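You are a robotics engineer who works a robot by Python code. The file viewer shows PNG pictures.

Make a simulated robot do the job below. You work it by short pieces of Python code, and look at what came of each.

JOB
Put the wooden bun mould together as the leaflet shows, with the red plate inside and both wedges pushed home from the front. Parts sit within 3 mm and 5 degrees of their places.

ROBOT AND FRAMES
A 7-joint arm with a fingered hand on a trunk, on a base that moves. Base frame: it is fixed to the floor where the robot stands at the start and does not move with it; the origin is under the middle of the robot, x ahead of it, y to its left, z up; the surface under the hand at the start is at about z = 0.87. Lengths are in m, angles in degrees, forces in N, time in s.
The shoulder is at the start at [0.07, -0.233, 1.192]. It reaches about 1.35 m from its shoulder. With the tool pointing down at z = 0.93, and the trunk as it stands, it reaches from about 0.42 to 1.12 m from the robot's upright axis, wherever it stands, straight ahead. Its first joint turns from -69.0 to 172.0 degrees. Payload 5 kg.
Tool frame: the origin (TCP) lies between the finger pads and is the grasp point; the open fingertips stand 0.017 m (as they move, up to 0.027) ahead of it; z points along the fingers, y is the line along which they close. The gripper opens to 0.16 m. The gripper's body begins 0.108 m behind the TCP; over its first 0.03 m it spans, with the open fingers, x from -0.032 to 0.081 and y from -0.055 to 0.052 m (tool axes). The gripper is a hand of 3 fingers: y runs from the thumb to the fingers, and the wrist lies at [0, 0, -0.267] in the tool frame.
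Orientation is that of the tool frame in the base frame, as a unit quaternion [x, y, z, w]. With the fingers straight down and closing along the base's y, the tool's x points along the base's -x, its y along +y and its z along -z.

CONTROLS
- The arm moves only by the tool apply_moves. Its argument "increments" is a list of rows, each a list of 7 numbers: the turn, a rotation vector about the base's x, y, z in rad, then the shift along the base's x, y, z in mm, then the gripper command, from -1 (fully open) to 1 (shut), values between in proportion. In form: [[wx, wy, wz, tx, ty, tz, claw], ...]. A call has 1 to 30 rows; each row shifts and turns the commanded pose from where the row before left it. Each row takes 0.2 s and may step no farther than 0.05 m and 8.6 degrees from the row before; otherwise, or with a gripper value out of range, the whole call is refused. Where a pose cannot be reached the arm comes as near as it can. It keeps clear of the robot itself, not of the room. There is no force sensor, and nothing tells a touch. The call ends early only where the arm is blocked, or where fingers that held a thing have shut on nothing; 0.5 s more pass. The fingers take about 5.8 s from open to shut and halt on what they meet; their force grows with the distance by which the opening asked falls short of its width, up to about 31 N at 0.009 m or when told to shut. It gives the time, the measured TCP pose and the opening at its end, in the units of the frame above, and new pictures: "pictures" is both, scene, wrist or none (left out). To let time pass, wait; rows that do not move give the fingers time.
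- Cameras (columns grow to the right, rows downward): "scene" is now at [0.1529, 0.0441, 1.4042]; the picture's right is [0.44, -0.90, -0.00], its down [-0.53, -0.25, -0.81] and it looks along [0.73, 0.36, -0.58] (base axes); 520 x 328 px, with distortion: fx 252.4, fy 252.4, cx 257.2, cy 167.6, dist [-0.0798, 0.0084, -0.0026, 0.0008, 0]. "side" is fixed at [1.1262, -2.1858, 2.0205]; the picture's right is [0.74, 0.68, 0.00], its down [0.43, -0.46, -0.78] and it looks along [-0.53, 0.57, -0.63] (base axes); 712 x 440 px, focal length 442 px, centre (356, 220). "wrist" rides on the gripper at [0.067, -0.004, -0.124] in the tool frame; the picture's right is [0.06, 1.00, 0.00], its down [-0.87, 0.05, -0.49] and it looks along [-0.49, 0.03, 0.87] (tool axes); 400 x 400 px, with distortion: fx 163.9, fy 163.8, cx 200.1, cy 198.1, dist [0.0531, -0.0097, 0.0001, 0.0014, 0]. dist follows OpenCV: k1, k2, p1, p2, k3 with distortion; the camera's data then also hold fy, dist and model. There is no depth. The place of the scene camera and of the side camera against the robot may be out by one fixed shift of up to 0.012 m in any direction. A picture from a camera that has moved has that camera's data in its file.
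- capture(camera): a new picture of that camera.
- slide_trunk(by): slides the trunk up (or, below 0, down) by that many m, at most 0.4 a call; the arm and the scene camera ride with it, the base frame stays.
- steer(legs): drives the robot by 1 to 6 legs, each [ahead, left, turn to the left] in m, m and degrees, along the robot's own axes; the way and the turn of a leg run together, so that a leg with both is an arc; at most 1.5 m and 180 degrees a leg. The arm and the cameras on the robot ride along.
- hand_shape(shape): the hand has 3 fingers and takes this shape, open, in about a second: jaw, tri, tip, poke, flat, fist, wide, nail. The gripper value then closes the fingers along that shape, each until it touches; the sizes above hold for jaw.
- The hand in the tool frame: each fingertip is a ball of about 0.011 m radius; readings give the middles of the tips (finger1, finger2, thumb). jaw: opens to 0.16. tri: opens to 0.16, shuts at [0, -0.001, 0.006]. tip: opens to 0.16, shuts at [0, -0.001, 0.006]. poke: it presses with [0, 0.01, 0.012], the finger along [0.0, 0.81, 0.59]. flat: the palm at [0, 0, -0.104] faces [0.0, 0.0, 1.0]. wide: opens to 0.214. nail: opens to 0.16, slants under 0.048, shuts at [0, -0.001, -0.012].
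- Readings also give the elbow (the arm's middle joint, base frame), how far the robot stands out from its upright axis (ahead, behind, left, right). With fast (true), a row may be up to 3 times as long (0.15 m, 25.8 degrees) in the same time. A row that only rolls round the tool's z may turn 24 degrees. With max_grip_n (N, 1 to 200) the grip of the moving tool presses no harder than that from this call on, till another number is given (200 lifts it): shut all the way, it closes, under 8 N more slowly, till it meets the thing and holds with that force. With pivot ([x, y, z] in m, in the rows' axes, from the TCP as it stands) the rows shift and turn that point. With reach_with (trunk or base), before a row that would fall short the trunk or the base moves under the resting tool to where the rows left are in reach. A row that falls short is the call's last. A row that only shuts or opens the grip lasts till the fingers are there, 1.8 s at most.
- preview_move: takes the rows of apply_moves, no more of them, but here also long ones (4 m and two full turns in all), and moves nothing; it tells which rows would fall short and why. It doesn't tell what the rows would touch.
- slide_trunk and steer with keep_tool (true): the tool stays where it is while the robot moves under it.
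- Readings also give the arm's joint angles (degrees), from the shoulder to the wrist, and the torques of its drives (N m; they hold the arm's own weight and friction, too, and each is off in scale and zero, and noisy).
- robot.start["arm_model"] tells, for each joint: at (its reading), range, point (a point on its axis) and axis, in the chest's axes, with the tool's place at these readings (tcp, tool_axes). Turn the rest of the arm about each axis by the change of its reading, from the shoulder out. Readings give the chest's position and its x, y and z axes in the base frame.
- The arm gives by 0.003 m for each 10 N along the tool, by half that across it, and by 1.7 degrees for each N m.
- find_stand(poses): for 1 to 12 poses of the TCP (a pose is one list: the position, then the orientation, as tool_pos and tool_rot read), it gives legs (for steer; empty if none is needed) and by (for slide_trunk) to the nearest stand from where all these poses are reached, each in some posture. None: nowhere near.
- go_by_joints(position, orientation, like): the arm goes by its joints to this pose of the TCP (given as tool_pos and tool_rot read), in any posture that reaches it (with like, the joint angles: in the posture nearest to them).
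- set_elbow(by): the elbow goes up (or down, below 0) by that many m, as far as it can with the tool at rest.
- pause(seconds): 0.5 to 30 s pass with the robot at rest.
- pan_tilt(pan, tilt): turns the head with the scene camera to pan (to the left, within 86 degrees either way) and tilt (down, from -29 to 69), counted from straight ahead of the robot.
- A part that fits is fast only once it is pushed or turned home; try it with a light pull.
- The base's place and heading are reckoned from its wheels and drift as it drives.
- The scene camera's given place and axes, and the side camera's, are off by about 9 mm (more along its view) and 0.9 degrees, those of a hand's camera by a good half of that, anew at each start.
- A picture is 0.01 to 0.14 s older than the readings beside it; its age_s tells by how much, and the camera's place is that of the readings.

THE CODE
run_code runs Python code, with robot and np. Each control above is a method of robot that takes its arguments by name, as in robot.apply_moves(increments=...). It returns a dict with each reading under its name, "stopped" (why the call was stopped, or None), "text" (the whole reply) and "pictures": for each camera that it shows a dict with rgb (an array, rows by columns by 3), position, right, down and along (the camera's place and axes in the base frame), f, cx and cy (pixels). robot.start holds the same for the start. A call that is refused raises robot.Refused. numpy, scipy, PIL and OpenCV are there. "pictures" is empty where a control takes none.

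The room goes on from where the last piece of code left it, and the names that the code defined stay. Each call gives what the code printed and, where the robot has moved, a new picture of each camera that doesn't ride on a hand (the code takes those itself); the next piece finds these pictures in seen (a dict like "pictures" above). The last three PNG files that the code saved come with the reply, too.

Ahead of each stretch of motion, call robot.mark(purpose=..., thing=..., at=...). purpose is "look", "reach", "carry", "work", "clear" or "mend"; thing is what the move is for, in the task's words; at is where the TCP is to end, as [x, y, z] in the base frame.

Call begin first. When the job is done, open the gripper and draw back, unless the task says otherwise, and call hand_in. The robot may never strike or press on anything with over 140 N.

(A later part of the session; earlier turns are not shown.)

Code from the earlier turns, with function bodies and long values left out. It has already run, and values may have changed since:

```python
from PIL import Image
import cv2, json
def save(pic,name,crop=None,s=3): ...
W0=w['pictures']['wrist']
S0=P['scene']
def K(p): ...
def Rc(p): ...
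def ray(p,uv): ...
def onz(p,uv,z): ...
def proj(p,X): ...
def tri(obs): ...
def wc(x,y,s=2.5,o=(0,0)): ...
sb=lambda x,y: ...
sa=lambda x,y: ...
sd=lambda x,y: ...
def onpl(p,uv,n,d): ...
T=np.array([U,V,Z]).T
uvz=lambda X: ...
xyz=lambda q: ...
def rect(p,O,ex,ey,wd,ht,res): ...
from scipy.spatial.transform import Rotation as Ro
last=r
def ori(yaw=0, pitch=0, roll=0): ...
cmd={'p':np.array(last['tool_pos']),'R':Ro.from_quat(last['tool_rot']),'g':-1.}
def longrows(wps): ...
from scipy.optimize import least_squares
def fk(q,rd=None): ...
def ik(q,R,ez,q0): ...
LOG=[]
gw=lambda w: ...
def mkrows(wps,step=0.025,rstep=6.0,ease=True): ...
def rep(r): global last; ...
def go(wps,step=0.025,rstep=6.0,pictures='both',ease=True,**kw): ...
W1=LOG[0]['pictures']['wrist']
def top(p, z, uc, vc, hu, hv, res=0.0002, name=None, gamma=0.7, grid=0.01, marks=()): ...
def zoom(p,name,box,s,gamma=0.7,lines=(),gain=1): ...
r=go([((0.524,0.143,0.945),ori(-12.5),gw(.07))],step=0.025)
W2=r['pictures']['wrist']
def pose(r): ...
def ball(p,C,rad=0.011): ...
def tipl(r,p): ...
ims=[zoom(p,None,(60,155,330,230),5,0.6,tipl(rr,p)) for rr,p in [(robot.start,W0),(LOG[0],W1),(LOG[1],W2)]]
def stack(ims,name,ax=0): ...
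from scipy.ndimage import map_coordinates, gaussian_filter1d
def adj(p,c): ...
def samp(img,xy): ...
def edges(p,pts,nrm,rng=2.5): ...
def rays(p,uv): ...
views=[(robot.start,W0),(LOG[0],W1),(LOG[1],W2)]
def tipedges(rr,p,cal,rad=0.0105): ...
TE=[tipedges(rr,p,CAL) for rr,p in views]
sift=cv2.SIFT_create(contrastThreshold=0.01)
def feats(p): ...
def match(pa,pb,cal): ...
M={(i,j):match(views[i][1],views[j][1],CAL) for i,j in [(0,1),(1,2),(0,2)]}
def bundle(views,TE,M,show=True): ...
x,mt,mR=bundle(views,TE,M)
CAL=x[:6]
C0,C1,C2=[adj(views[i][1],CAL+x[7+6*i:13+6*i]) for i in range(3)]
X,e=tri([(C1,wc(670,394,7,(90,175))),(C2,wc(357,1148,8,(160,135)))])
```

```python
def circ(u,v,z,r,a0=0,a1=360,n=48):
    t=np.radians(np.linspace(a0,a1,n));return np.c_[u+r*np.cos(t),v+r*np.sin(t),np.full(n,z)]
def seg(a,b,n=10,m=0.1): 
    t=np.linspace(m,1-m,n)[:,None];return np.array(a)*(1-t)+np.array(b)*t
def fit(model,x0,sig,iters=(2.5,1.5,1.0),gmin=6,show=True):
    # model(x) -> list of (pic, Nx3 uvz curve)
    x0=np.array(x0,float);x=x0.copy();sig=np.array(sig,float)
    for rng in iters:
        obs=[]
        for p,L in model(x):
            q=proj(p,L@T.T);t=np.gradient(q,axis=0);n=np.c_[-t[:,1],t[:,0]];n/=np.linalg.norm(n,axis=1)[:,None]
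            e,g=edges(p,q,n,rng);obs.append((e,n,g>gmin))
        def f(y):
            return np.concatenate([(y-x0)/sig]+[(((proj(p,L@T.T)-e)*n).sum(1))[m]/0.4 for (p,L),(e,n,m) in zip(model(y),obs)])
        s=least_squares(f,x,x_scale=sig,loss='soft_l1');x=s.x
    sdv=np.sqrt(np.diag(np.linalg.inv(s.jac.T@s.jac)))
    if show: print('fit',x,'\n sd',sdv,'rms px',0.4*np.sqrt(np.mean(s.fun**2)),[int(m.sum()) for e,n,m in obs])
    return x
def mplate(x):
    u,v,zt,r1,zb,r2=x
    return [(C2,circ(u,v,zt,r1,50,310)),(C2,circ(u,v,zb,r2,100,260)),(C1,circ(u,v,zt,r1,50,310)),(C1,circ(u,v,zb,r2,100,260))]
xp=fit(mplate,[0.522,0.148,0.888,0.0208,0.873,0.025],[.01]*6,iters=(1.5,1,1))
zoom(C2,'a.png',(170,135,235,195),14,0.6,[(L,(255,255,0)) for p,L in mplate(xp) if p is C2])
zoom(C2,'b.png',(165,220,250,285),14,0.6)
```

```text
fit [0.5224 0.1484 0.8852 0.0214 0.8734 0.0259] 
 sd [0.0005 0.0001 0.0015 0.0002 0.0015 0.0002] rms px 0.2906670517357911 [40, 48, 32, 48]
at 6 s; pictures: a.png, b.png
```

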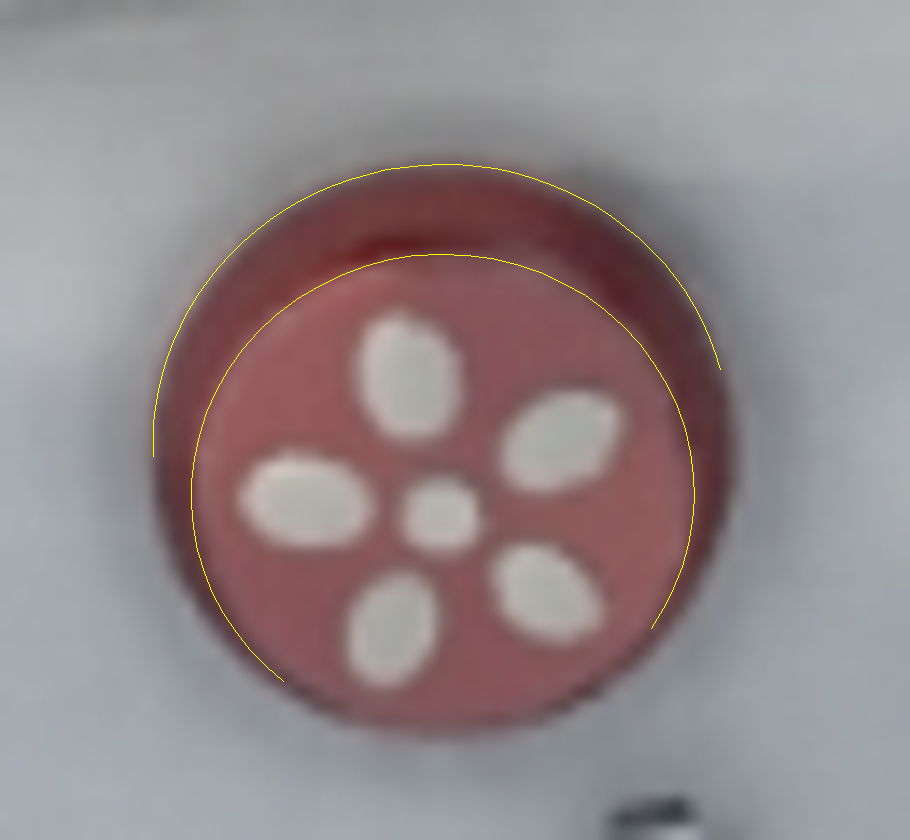

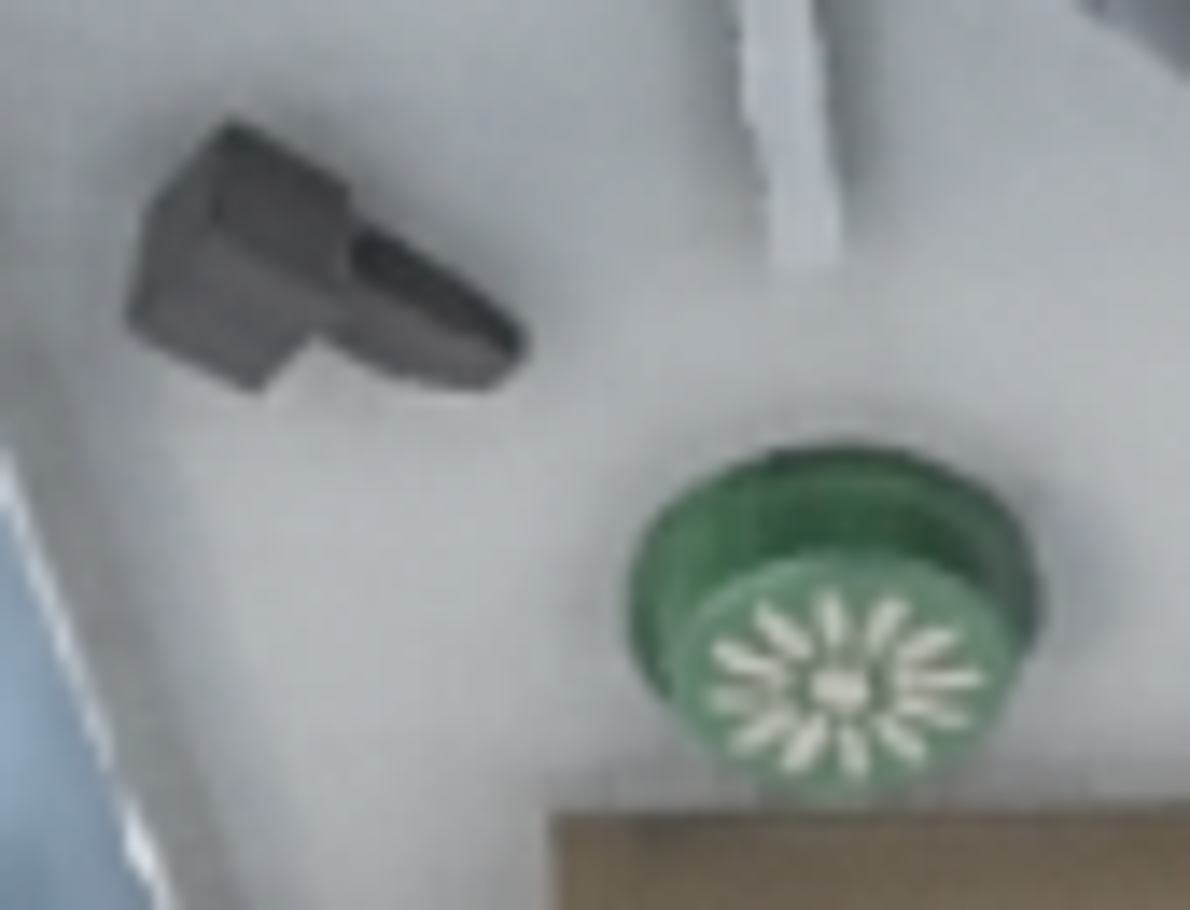

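```python
def mgreen(x):
    u,v,zt,r1,zb,r2=x
    return [(c,L) for c in (C1,C2) for L in (circ(u,v,zt,r1,120,240,20),circ(u,v,zt,r1,-60,60,20),circ(u,v,zb,r2,100,260,24))]
xg=fit(mgreen,[0.698,0.1608,0.886,0.021,0.873,0.0255],[.01]*6,iters=(1.5,1,1))
r=go([((0.5235,0.1475,0.893),ori(-12.5),gw(.062))],step=0.012)
W3=r['pictures']['wrist'];C3=adj(W3,CAL)
zoom(C3,'a.png',(110,130,290,260),7,0.6,[(L,(255,255,0)) for p,L in mplate(xp)[:2]]+tipl(r,C3))
```

```text
fit [0.6984 0.1612 0.8849 0.0195 0.8742 0.0253] 
 sd [0.0007 0.0002 0.0006 0.0002 0.0007 0.0003] rms px 0.27484322152320356 [19, 12, 24, 20, 11, 24]
stopped None t 7.9 uvz [0.524  0.1488 0.8931] cmd [0.5235 0.1475 0.893 ] rot err [ 0.      0.     -0.1077] w 0.0616
 tips [[0.0152, 0.0414, 0.0058], [-0.015, 0.0404, 0.0059], [-0.0001, -0.0428, 0.0043]] elbow [ 0.5258 -0.2332  1.457 ] q [119.8, -5.6, -109.0, 115.4, -57.9, 17.6, 124.3] tau [35.92, 8.15, 17.86, -6.41, 0.25, -0.14, -0.14] chest [0.0054, -0.0003, 1.1906] [0.0006, -0.0001, 0.3]
 log 2
at 8 s; pictures: scene, side, a.png
```

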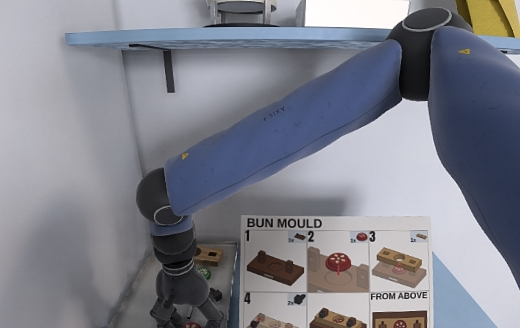

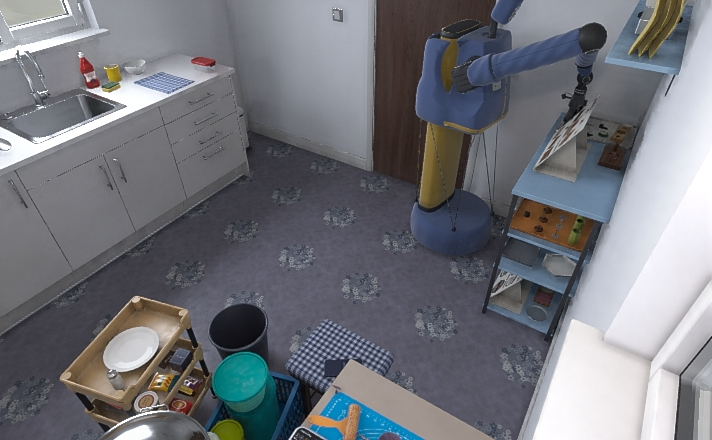

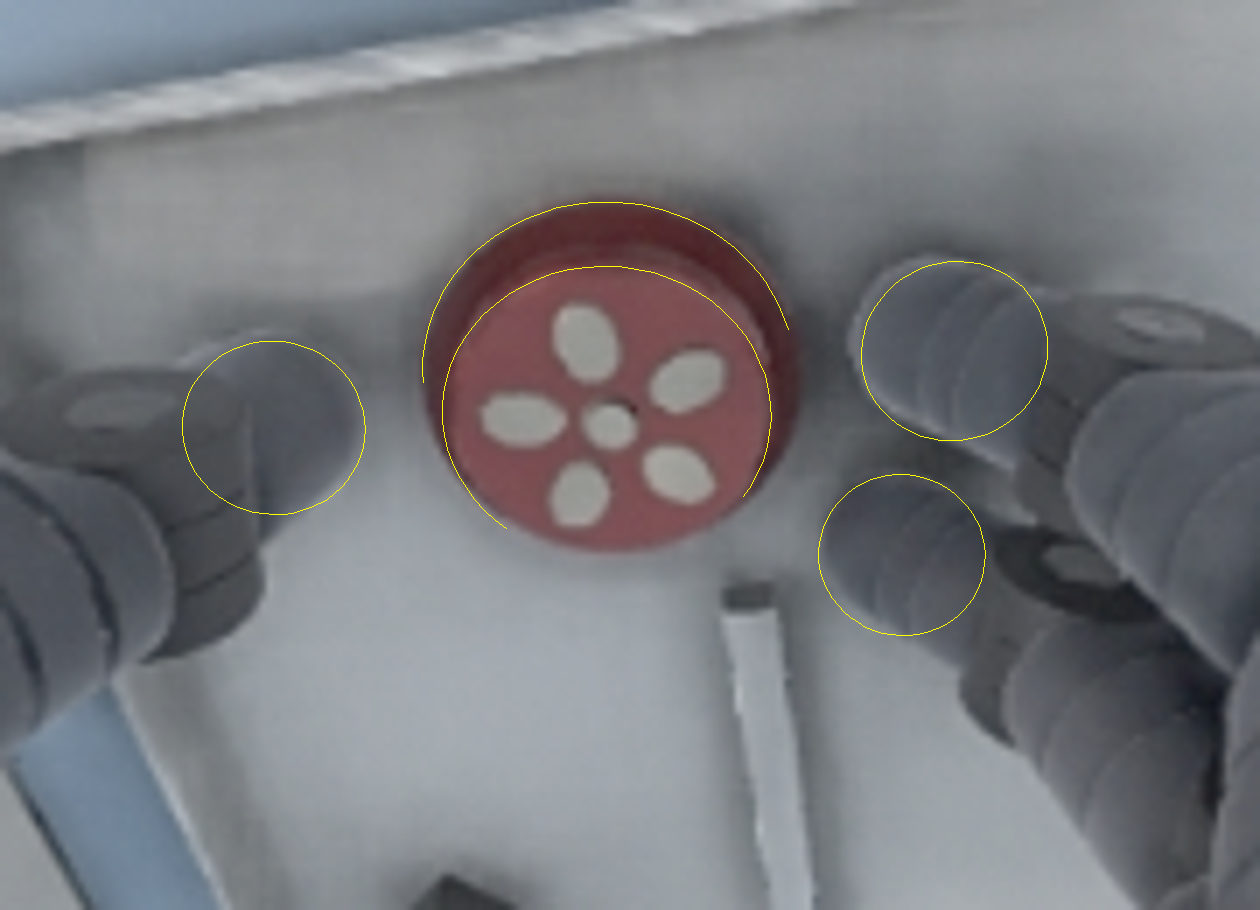

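```python
def grip(g,n=1,pictures='both',**kw):
    r=robot.apply_moves(increments=[[0,0,0,0,0,0,float(g)]]*n,pictures=pictures,**kw);cmd['g']=g;rep(r);return r
def wr(r): return adj(r['pictures']['wrist'],CAL)
r=go([((0.5225,0.1462,0.8908),ori(-12.5),gw(.062))],step=0.012,pictures='none')
r=grip(1,2,max_grip_n=8)
C4=wr(r)
zoom(C4,'a.png',(110,130,290,260),7,0.6,[(L,(255,255,0)) for p,L in mplate(xp)[:2]]+tipl(r,C4))
```

```text
stopped None t 8.3 uvz [0.5226 0.1479 0.8928] cmd [0.5225 0.1462 0.8908] rot err [ 0.1125 -0.0218 -0.1077] w 0.0618
 tips [[0.0152, 0.0414, 0.0058], [-0.015, 0.0404, 0.0059], [-0.0001, -0.0428, 0.0043]] elbow [ 0.5299 -0.2339  1.4569] q [119.7, -5.6, -109.0, 115.6, -57.8, 17.4, 124.4] tau [33.59, 8.24, 17.0, -6.17, -0.18, 0.2, 0.01] chest [0.0052, -0.0004, 1.1906] [0.0006, -0.0001, 0.3]
stopped None t 10.4 uvz [0.5224 0.1478 0.8927] cmd [0.5225 0.1462 0.8908] rot err [ 0.1125 -0.0218 -0.1077] w 0.0372
 tips [[0.0149, 0.0283, 0.0066], [-0.015, 0.0277, 0.0053], [0.0004, -0.0296, 0.0039]] elbow [ 0.5285 -0.2345  1.4542] q [119.7, -5.5, -109.0, 115.7, -57.8, 17.4, 124.4] tau [35.15, 7.22, 16.14, -7.52, -0.02, -0.14, -0.25] chest [0.0052, -0.0004, 1.1906] [0.0006, -0.0001, 0.3]
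 log 3
at 10 s; pictures: scene, side, a.png
```

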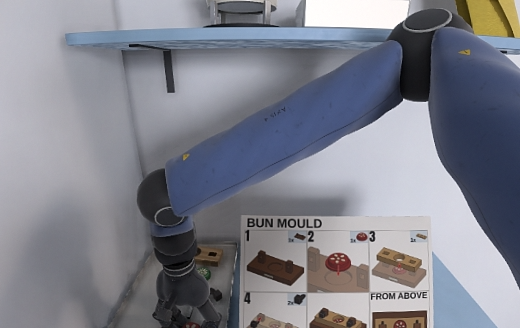

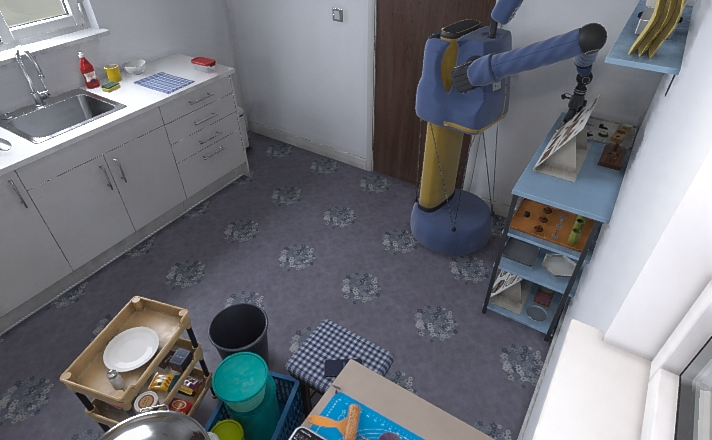

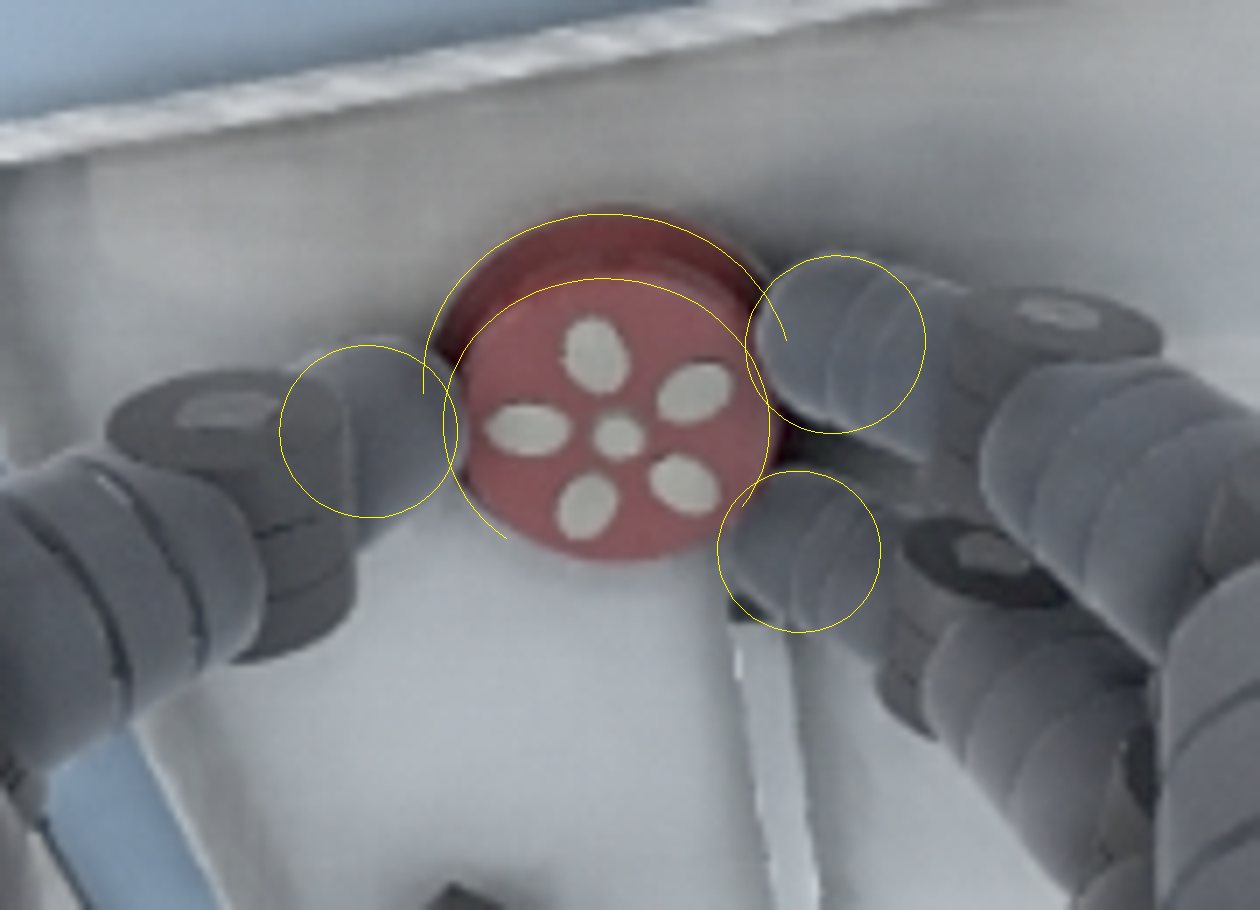

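```python
robot.mark(purpose="carry",thing="red plate",at=[float(a) for a in xyz((0.781,-0.077,0.908))])
r=go([((0.5225,0.1465,0.93),ori(-12.5),1)],step=0.008)
C5=wr(r)
zoom(C5,'a.png',(110,130,290,260),7,0.6,tipl(r,C5))
```

```text
stopped stopped in row 5: the held thing left the tool; the commanded pose is now the measured one t 11.8 uvz [0.5219 0.1476 0.9204] cmd [0.5225 0.1465 0.93  ] rot err [ 0.      0.     -0.1077] w 0.0183
 tips [[0.0152, 0.0209, 0.006], [-0.015, 0.0205, 0.0058], [-0.0001, -0.02, 0.0047]] elbow [ 0.5193 -0.2417  1.4731] q [121.4, -4.6, -107.0, 115.7, -59.0, 19.8, 124.2] tau [33.8, 9.33, 18.13, -7.89, -0.12, 0.24, -0.23] chest [0.0051, -0.0004, 1.1906] [0.0006, -0.0001, 0.3]
 log 4
clock: 11.8
tool_pos: [0.4908, 0.2309, 0.9204]
tool_rot: [0.028, 1.0, 0.0, 0.0]
width: 0.0183
shape: jaw
fingertips: [[0.0152, 0.0209, 0.006], [-0.015, 0.0205, 0.0058], [-0.0001, -0.02, 0.0047]]
joint angles: [121.4, -4.6, -107.0, 115.7, -59.0, 19.8, 124.2]
joint torques: [33.8, 9.33, 18.13, -7.89, -0.12, 0.24, -0.23]
elbow: [0.5518, -0.1536, 1.4731]
joints allow a turn about the tool's z of: [50.0, -230.0]
trunk travel left (down, up): [-0.582, 0.358]
robot x, y, heading: [0.0006, -0.0001, 0.3]
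stands out: [0.652, 0.28, 0.304, 0.309]
chest position: [0.0051, -0.0004, 1.1906]
chest axes: [[1.0, 0.0, -0.0039], [0.0, 1.0, 0.0008], [0.0039, -0.0008, 1.0]]
head pan, tilt: [10.0, 22.1]
stopped in row 5: the held thing left the tool; the commanded pose is now the measured one
at 12 s; pictures: scene, side, a.png
```

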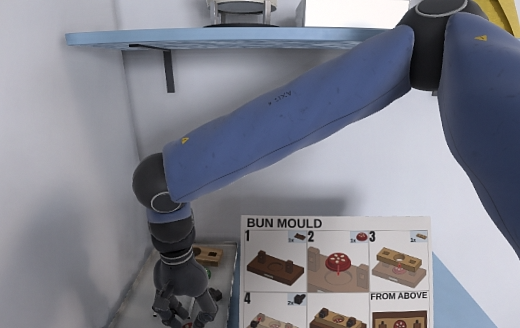

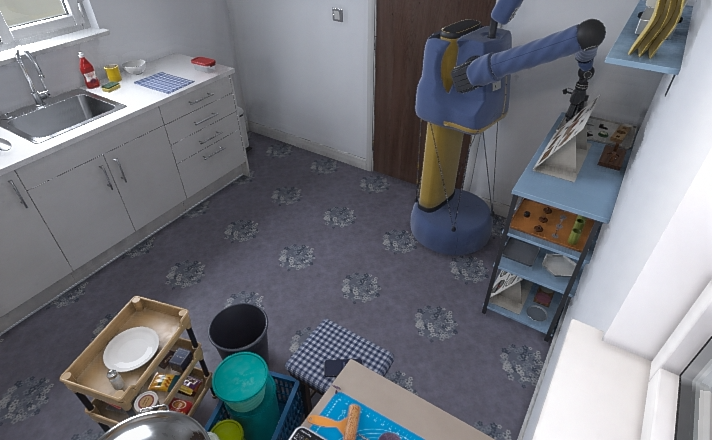

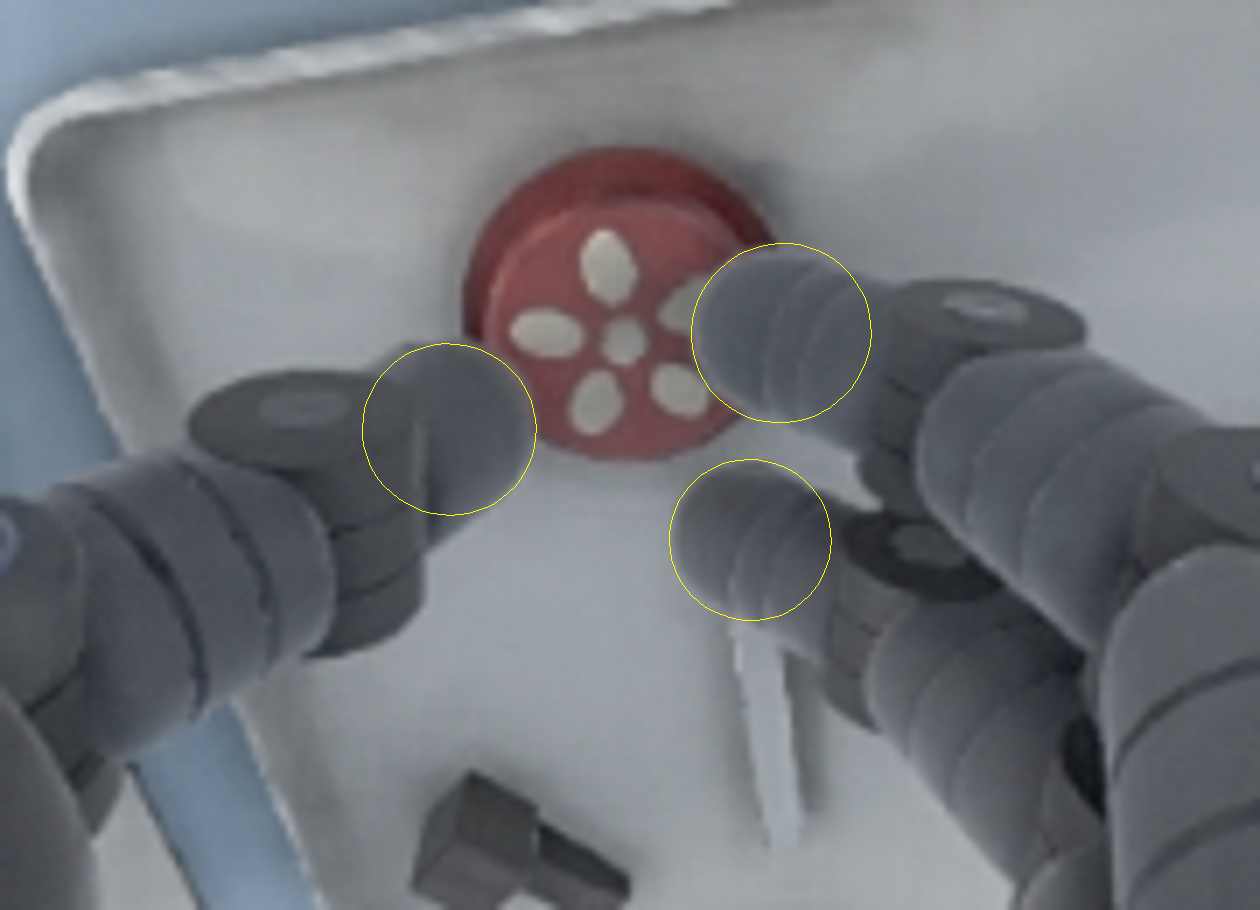

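```python
def sync(r=None):
    r=r or last;cmd['p']=np.array(r['tool_pos']);cmd['R']=Ro.from_quat(r['tool_rot'])
sync()
def addviews(idx,pairs_back=3):
    for k in idx:
        rr=LOG[k];p=rr['pictures']['wrist'];views.append((rr,p));n=len(views)-1
        TE.append(tipedges(rr,p,CAL) if k in FREE else [[],[],[]])
        for i in range(max(0,n-pairs_back),n): M[(i,n)]=match(views[i][1],p,CAL)
FREE={2}
addviews([2,3,4],4)
x,mt,mR=bundle(views,TE,M);CAL=x[:6]
CC=[adj(views[i][1],CAL+x[7+6*i:13+6*i]) for i in range(len(views))]
C0,C1,C2,C3,C4,C5=CC
for (rr,p),c in zip(views,CC):
    Rt=Rc(c)@(mR@Ro.from_rotvec(CAL[3:]).as_matrix()).T
    print(uvz(c['position']-Rt@(mt+mR@CAL[:3])),uvz(rr['tool_pos']),uvz(fk(rr['joint angles'],rr)[0][-1]))
def stretch(p,box,s,lo_,hi_):
    a=np.clip((p['rgb'].astype(float)-lo_)/(hi_-lo_),0,1)**0.7*255
    I=Image.fromarray(a.astype(np.uint8)).crop(box);return I.resize((I.width*s,I.height*s),Image.BICUBIC)
stretch(C3,(165,152,230,215),14,0,110).save('a.png')
print(proj(C3,xyz((0.698,0.161,0.88))))
stretch(C3,(165,250,250,320),14,0,130).save('b.png')
stretch(S0,(236,233,268,262),28,0,150).save('c.png')
X,e=tri([(C0,wc(689,238)),(C1,wc(505,366)),(C2,wc(442,515,14,(170,135))),(C3,wc(609,426,7,(110,130)))]);print(uvz(X),e)
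X,e=tri([(C1,wc(619,84,7,(90,175))),(C2,wc(233,118,14,(165,220))),(C3,wc(449,872,7,(110,130))),(C5,wc(470,769,7,(110,130)))]);print('wedge bottom',uvz(X),e)
```

```text
cal mm [ 4.2637 -0.554  -2.0464] deg [ 0.0503  0.0852 -0.052 ] rad 0.010741187190811434 sd [0.5289 0.4733 0.5591] [0.1525 0.1755 0.1062] rms 0.6034894538633171
[[-0.2649  0.0172  0.1893  0.0718 -0.0442 -0.0183]
 [ 0.9985  0.116   0.0827 -0.0773 -0.0279 -0.0242]
 [ 0.435  -0.2325 -0.2091  0.0229 -0.0211  0.0886]
 [-0.1116  0.2961  0.2653  0.0338  0.061   0.0254]
 [-0.3387 -0.1115  0.0127 -0.1231 -0.0572 -0.0014]
 [-0.4458  0.038  -0.2761  0.0377  0.1143 -0.0608]]
[ 0.5884 -0.0279  1.1939] [ 0.5871 -0.0282  1.1943] [ 0.5815 -0.0253  1.1981]
[0.5254 0.142  1.0704] [0.5254 0.1413 1.0694] [0.522  0.1457 1.0723]
[0.5219 0.1442 0.9451] [0.522  0.1442 0.9453] [0.5196 0.1472 0.9477]
[0.5236 0.1481 0.8924] [0.524  0.1488 0.8931] [0.5215 0.1515 0.8955]
[0.5218 0.1479 0.8927] [0.5224 0.1478 0.8927] [0.5194 0.1507 0.8944]
[0.5218 0.1475 0.9207] [0.5219 0.1476 0.9204] [0.5191 0.1512 0.9232]
[[225.5123 295.0949]]
[0.5222 0.1488 0.8879] [array([0.1, 0.3]), array([-0.1, -0.4]), array([-0.2, -0. ]), array([0.1, 0.1])]
wedge bottom [0.6156 0.103  0.8715] [array([-0., -0.]), array([-0.1,  0.1]), array([-0.1,  0.1]), array([ 0.3, -0.1])]
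at 12 s; pictures: a.png, b.png, c.png
```

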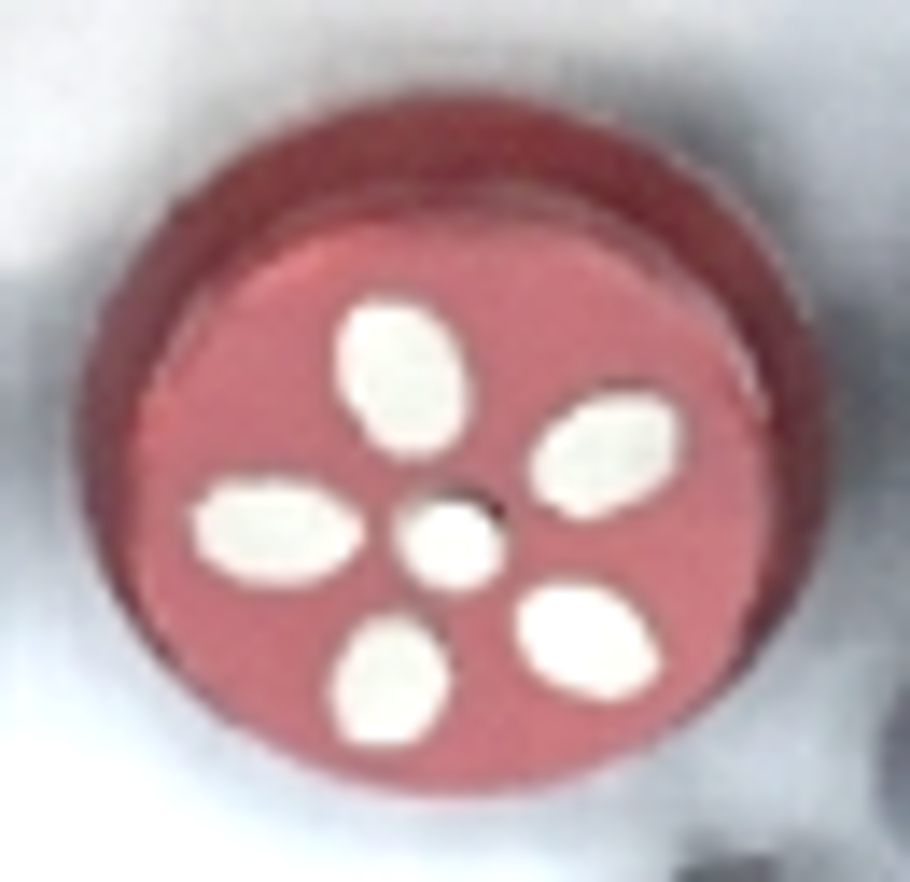

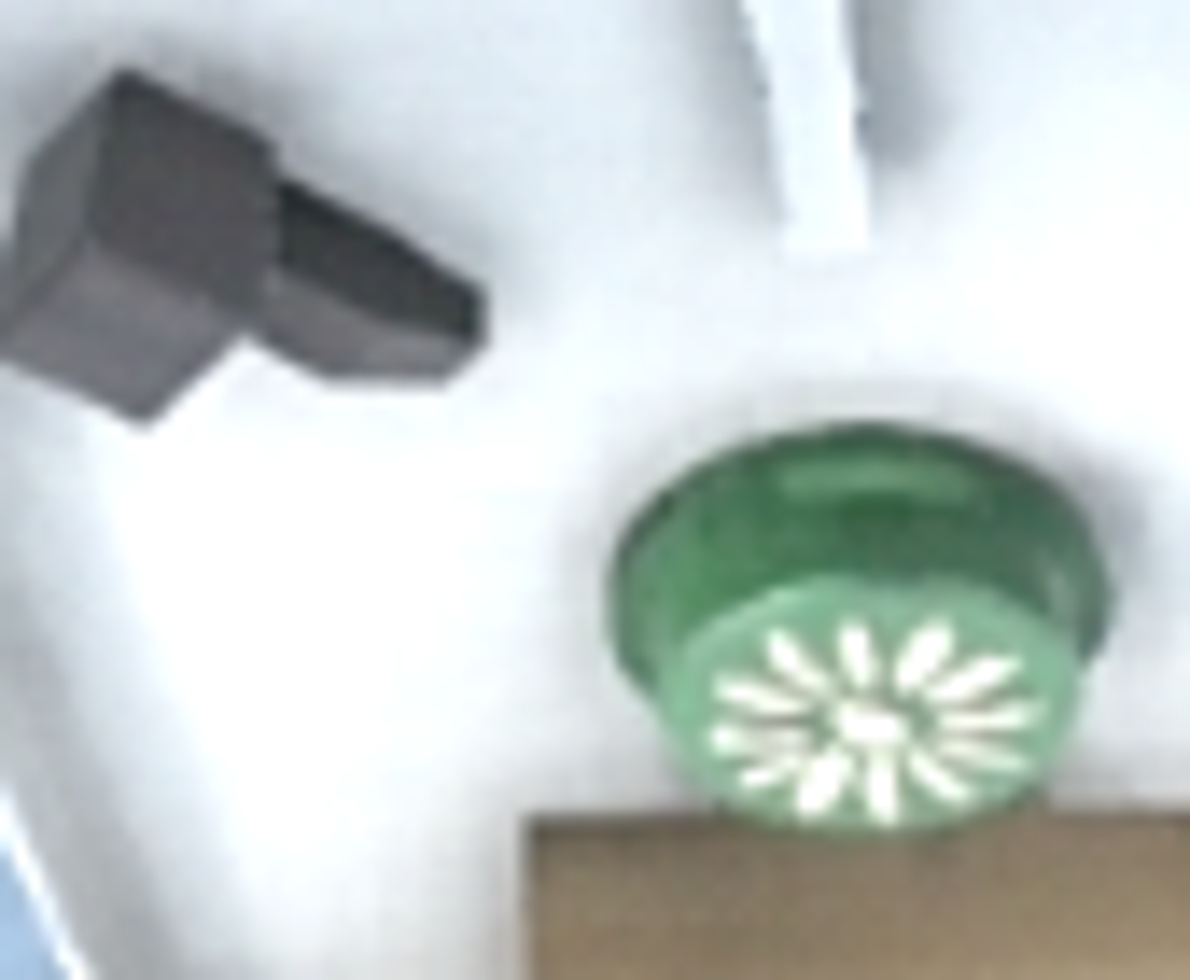

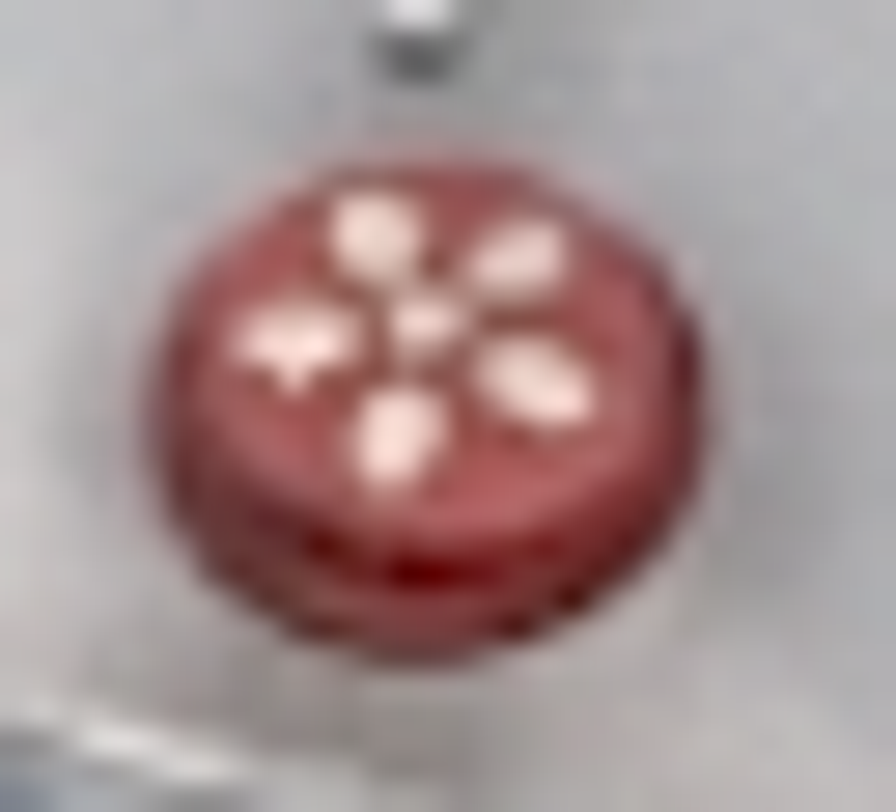

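```python
def mgreen(x):
    u,v,zt,r1,zb,r2=x
    return [(c,L) for c in (C1,C2,C3,C5) for L in (circ(u,v,zt,r1,120,240,20),circ(u,v,zt,r1,-60,60,20),circ(u,v,zb,r2,100,260,24))]
xg=fit(mgreen,[0.698,0.1608,0.885,0.02,0.873,0.0255],[.01]*6,iters=(1.5,1,1))
pc=uvz(onz(C5,wc(623,342,7,(110,130)),0.8879));print(pc)
robot.mark(purpose="mend",thing="red plate",at=[float(a) for a in xyz((pc[0],pc[1],0.889))])
r=go([((pc[0]+0.0003,pc[1]-0.002,0.912),ori(-12.5),gw(.056))],step=0.0014,pictures='none',max_grip_n=10)
r=go([((pc[0]+0.0003,pc[1]-0.002,0.8885),ori(-12.5),gw(.056))],step=0.006)
C6=wr(r)
zoom(C6,'a.png',(110,130,290,260),7,0.6,tipl(r,C6))
```

```text
fit [0.699  0.1617 0.8843 0.0191 0.8737 0.0254] 
 sd [0.0005 0.0001 0.0003 0.0001 0.0004 0.0002] rms px 0.3378905528211882 [19, 14, 24, 20, 13, 24, 18, 12, 24, 19, 11, 24]
[0.5208 0.1497 0.8879]
stopped None t 14.2 uvz [0.5211 0.1486 0.9125] cmd [0.5211 0.1477 0.912 ] rot err [ 0.      0.     -0.1077] w 0.0552
 tips [[0.0149, 0.0382, 0.0062], [-0.0152, 0.0385, 0.0056], [0.0006, -0.0398, 0.0054]] elbow [ 0.5192 -0.2375  1.4692] q [120.7, -4.9, -107.4, 115.8, -58.9, 19.0, 124.3] tau [36.09, 6.92, 16.96, -7.05, 0.03, -0.15, -0.18] chest [0.0052, -0.0004, 1.1906] [0.0006, -0.0001, 0.3]
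stopped None t 15.5 uvz [0.5208 0.1478 0.8926] cmd [0.5211 0.1477 0.8885] rot err [ 0.2467  0.0689 -0.1077] w 0.0557
 tips [[0.0149, 0.0382, 0.0062], [-0.0152, 0.0385, 0.0056], [0.0006, -0.0398, 0.0054]] elbow [ 0.5317 -0.2355  1.4499] q [119.0, -5.4, -108.5, 115.6, -58.6, 17.0, 124.3] tau [32.65, 5.46, 14.52, -6.42, -0.48, 0.1, -0.14] chest [0.0048, -0.0005, 1.1908] [0.0006, -0.0001, 0.3]
 log 5
at 16 s; pictures: scene, side, a.png
```

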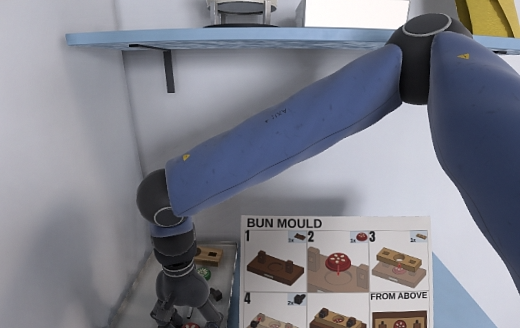

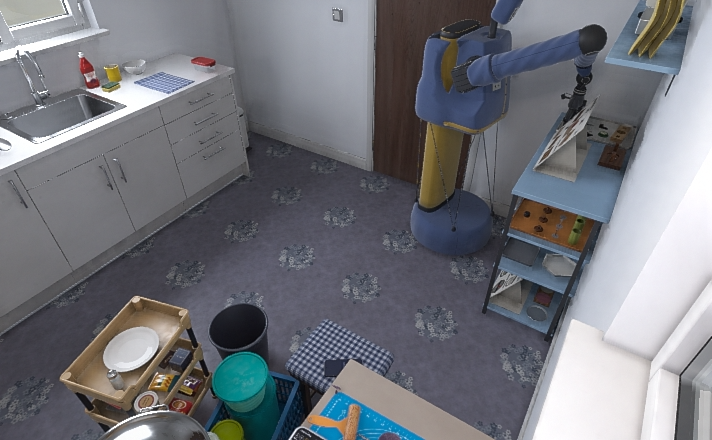

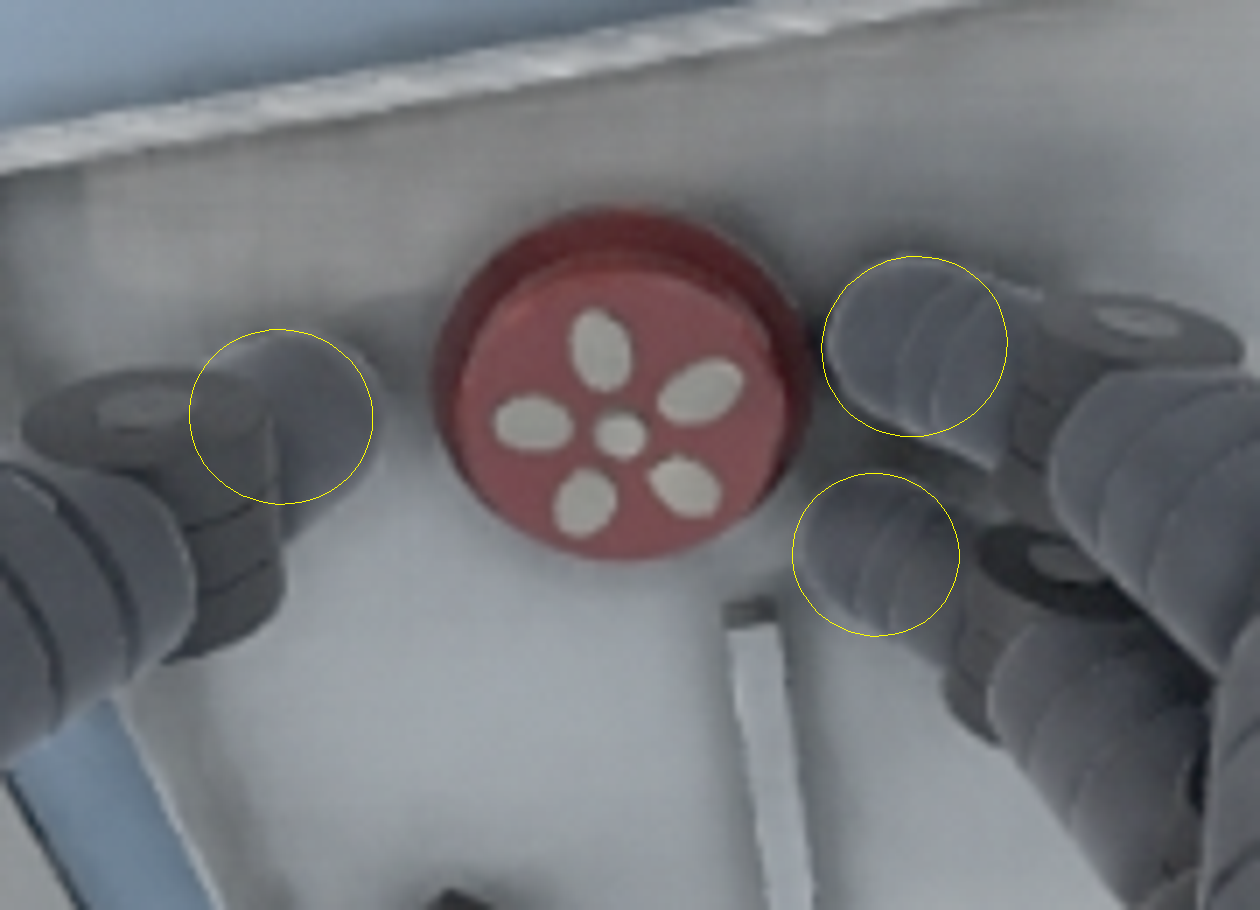

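```python
def toolcam(p):
    q=dict(p);q['position']=mt+mR@CAL[:3];Rn=mR@Ro.from_rotvec(CAL[3:]).as_matrix();q['right'],q['down'],q['along']=Rn.T;return q
tc=toolcam(C6);ex=np.array([1.,0,0])
for xx in [0.011,0.012,0.013]:
    print(xx,'thumb DIP',onpl(tc,wc(140,406,7,(110,130)),ex,xx),'f1 DIP',onpl(tc,wc(1137,321,7,(110,130)),ex,xx+.015),'f2 DIP',onpl(tc,wc(1068,564,7,(110,130)),ex,xx-.015))
    print('  open: thumb',onpl(tc,wc(183,464),ex,xx),'f1',onpl(tc,wc(790,453),ex,xx+.015))
stretch(S0,(280,60,430,165),8,0,140).save('a.png')
s=LOG[0]['pictures']['scene']
stack([stretch(LOG[0]['pictures']['scene'],(125,215,235,290),9,0,140),stretch(LOG[1]['pictures']['scene'],(125,270,235,328),9,0,140)],'b.png')
stack([stretch(p,(95,165,295,215),7,0,150) for p in (W1,W2,C5)],'c.png')
```

```text
0.011 thumb DIP [ 0.011  -0.05   -0.0158] f1 DIP [ 0.026   0.0551 -0.0124] f2 DIP [-0.004   0.055  -0.0137]
  open: thumb [ 0.011  -0.0889 -0.0175] f1 [ 0.026   0.0831 -0.0188]
0.012 thumb DIP [ 0.012  -0.0492 -0.0178] f1 DIP [ 0.027   0.0538 -0.0152] f2 DIP [-0.003   0.0542 -0.0153]
  open: thumb [ 0.012  -0.0874 -0.0194] f1 [ 0.027   0.0811 -0.0214]
0.013 thumb DIP [ 0.013  -0.0483 -0.0197] f1 DIP [ 0.028   0.0524 -0.0179] f2 DIP [-0.002   0.0534 -0.0168]
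  open: thumb [ 0.013  -0.0859 -0.0213] f1 [ 0.028   0.0791 -0.024 ]
at 16 s; pictures: a.png, b.png, c.png
```

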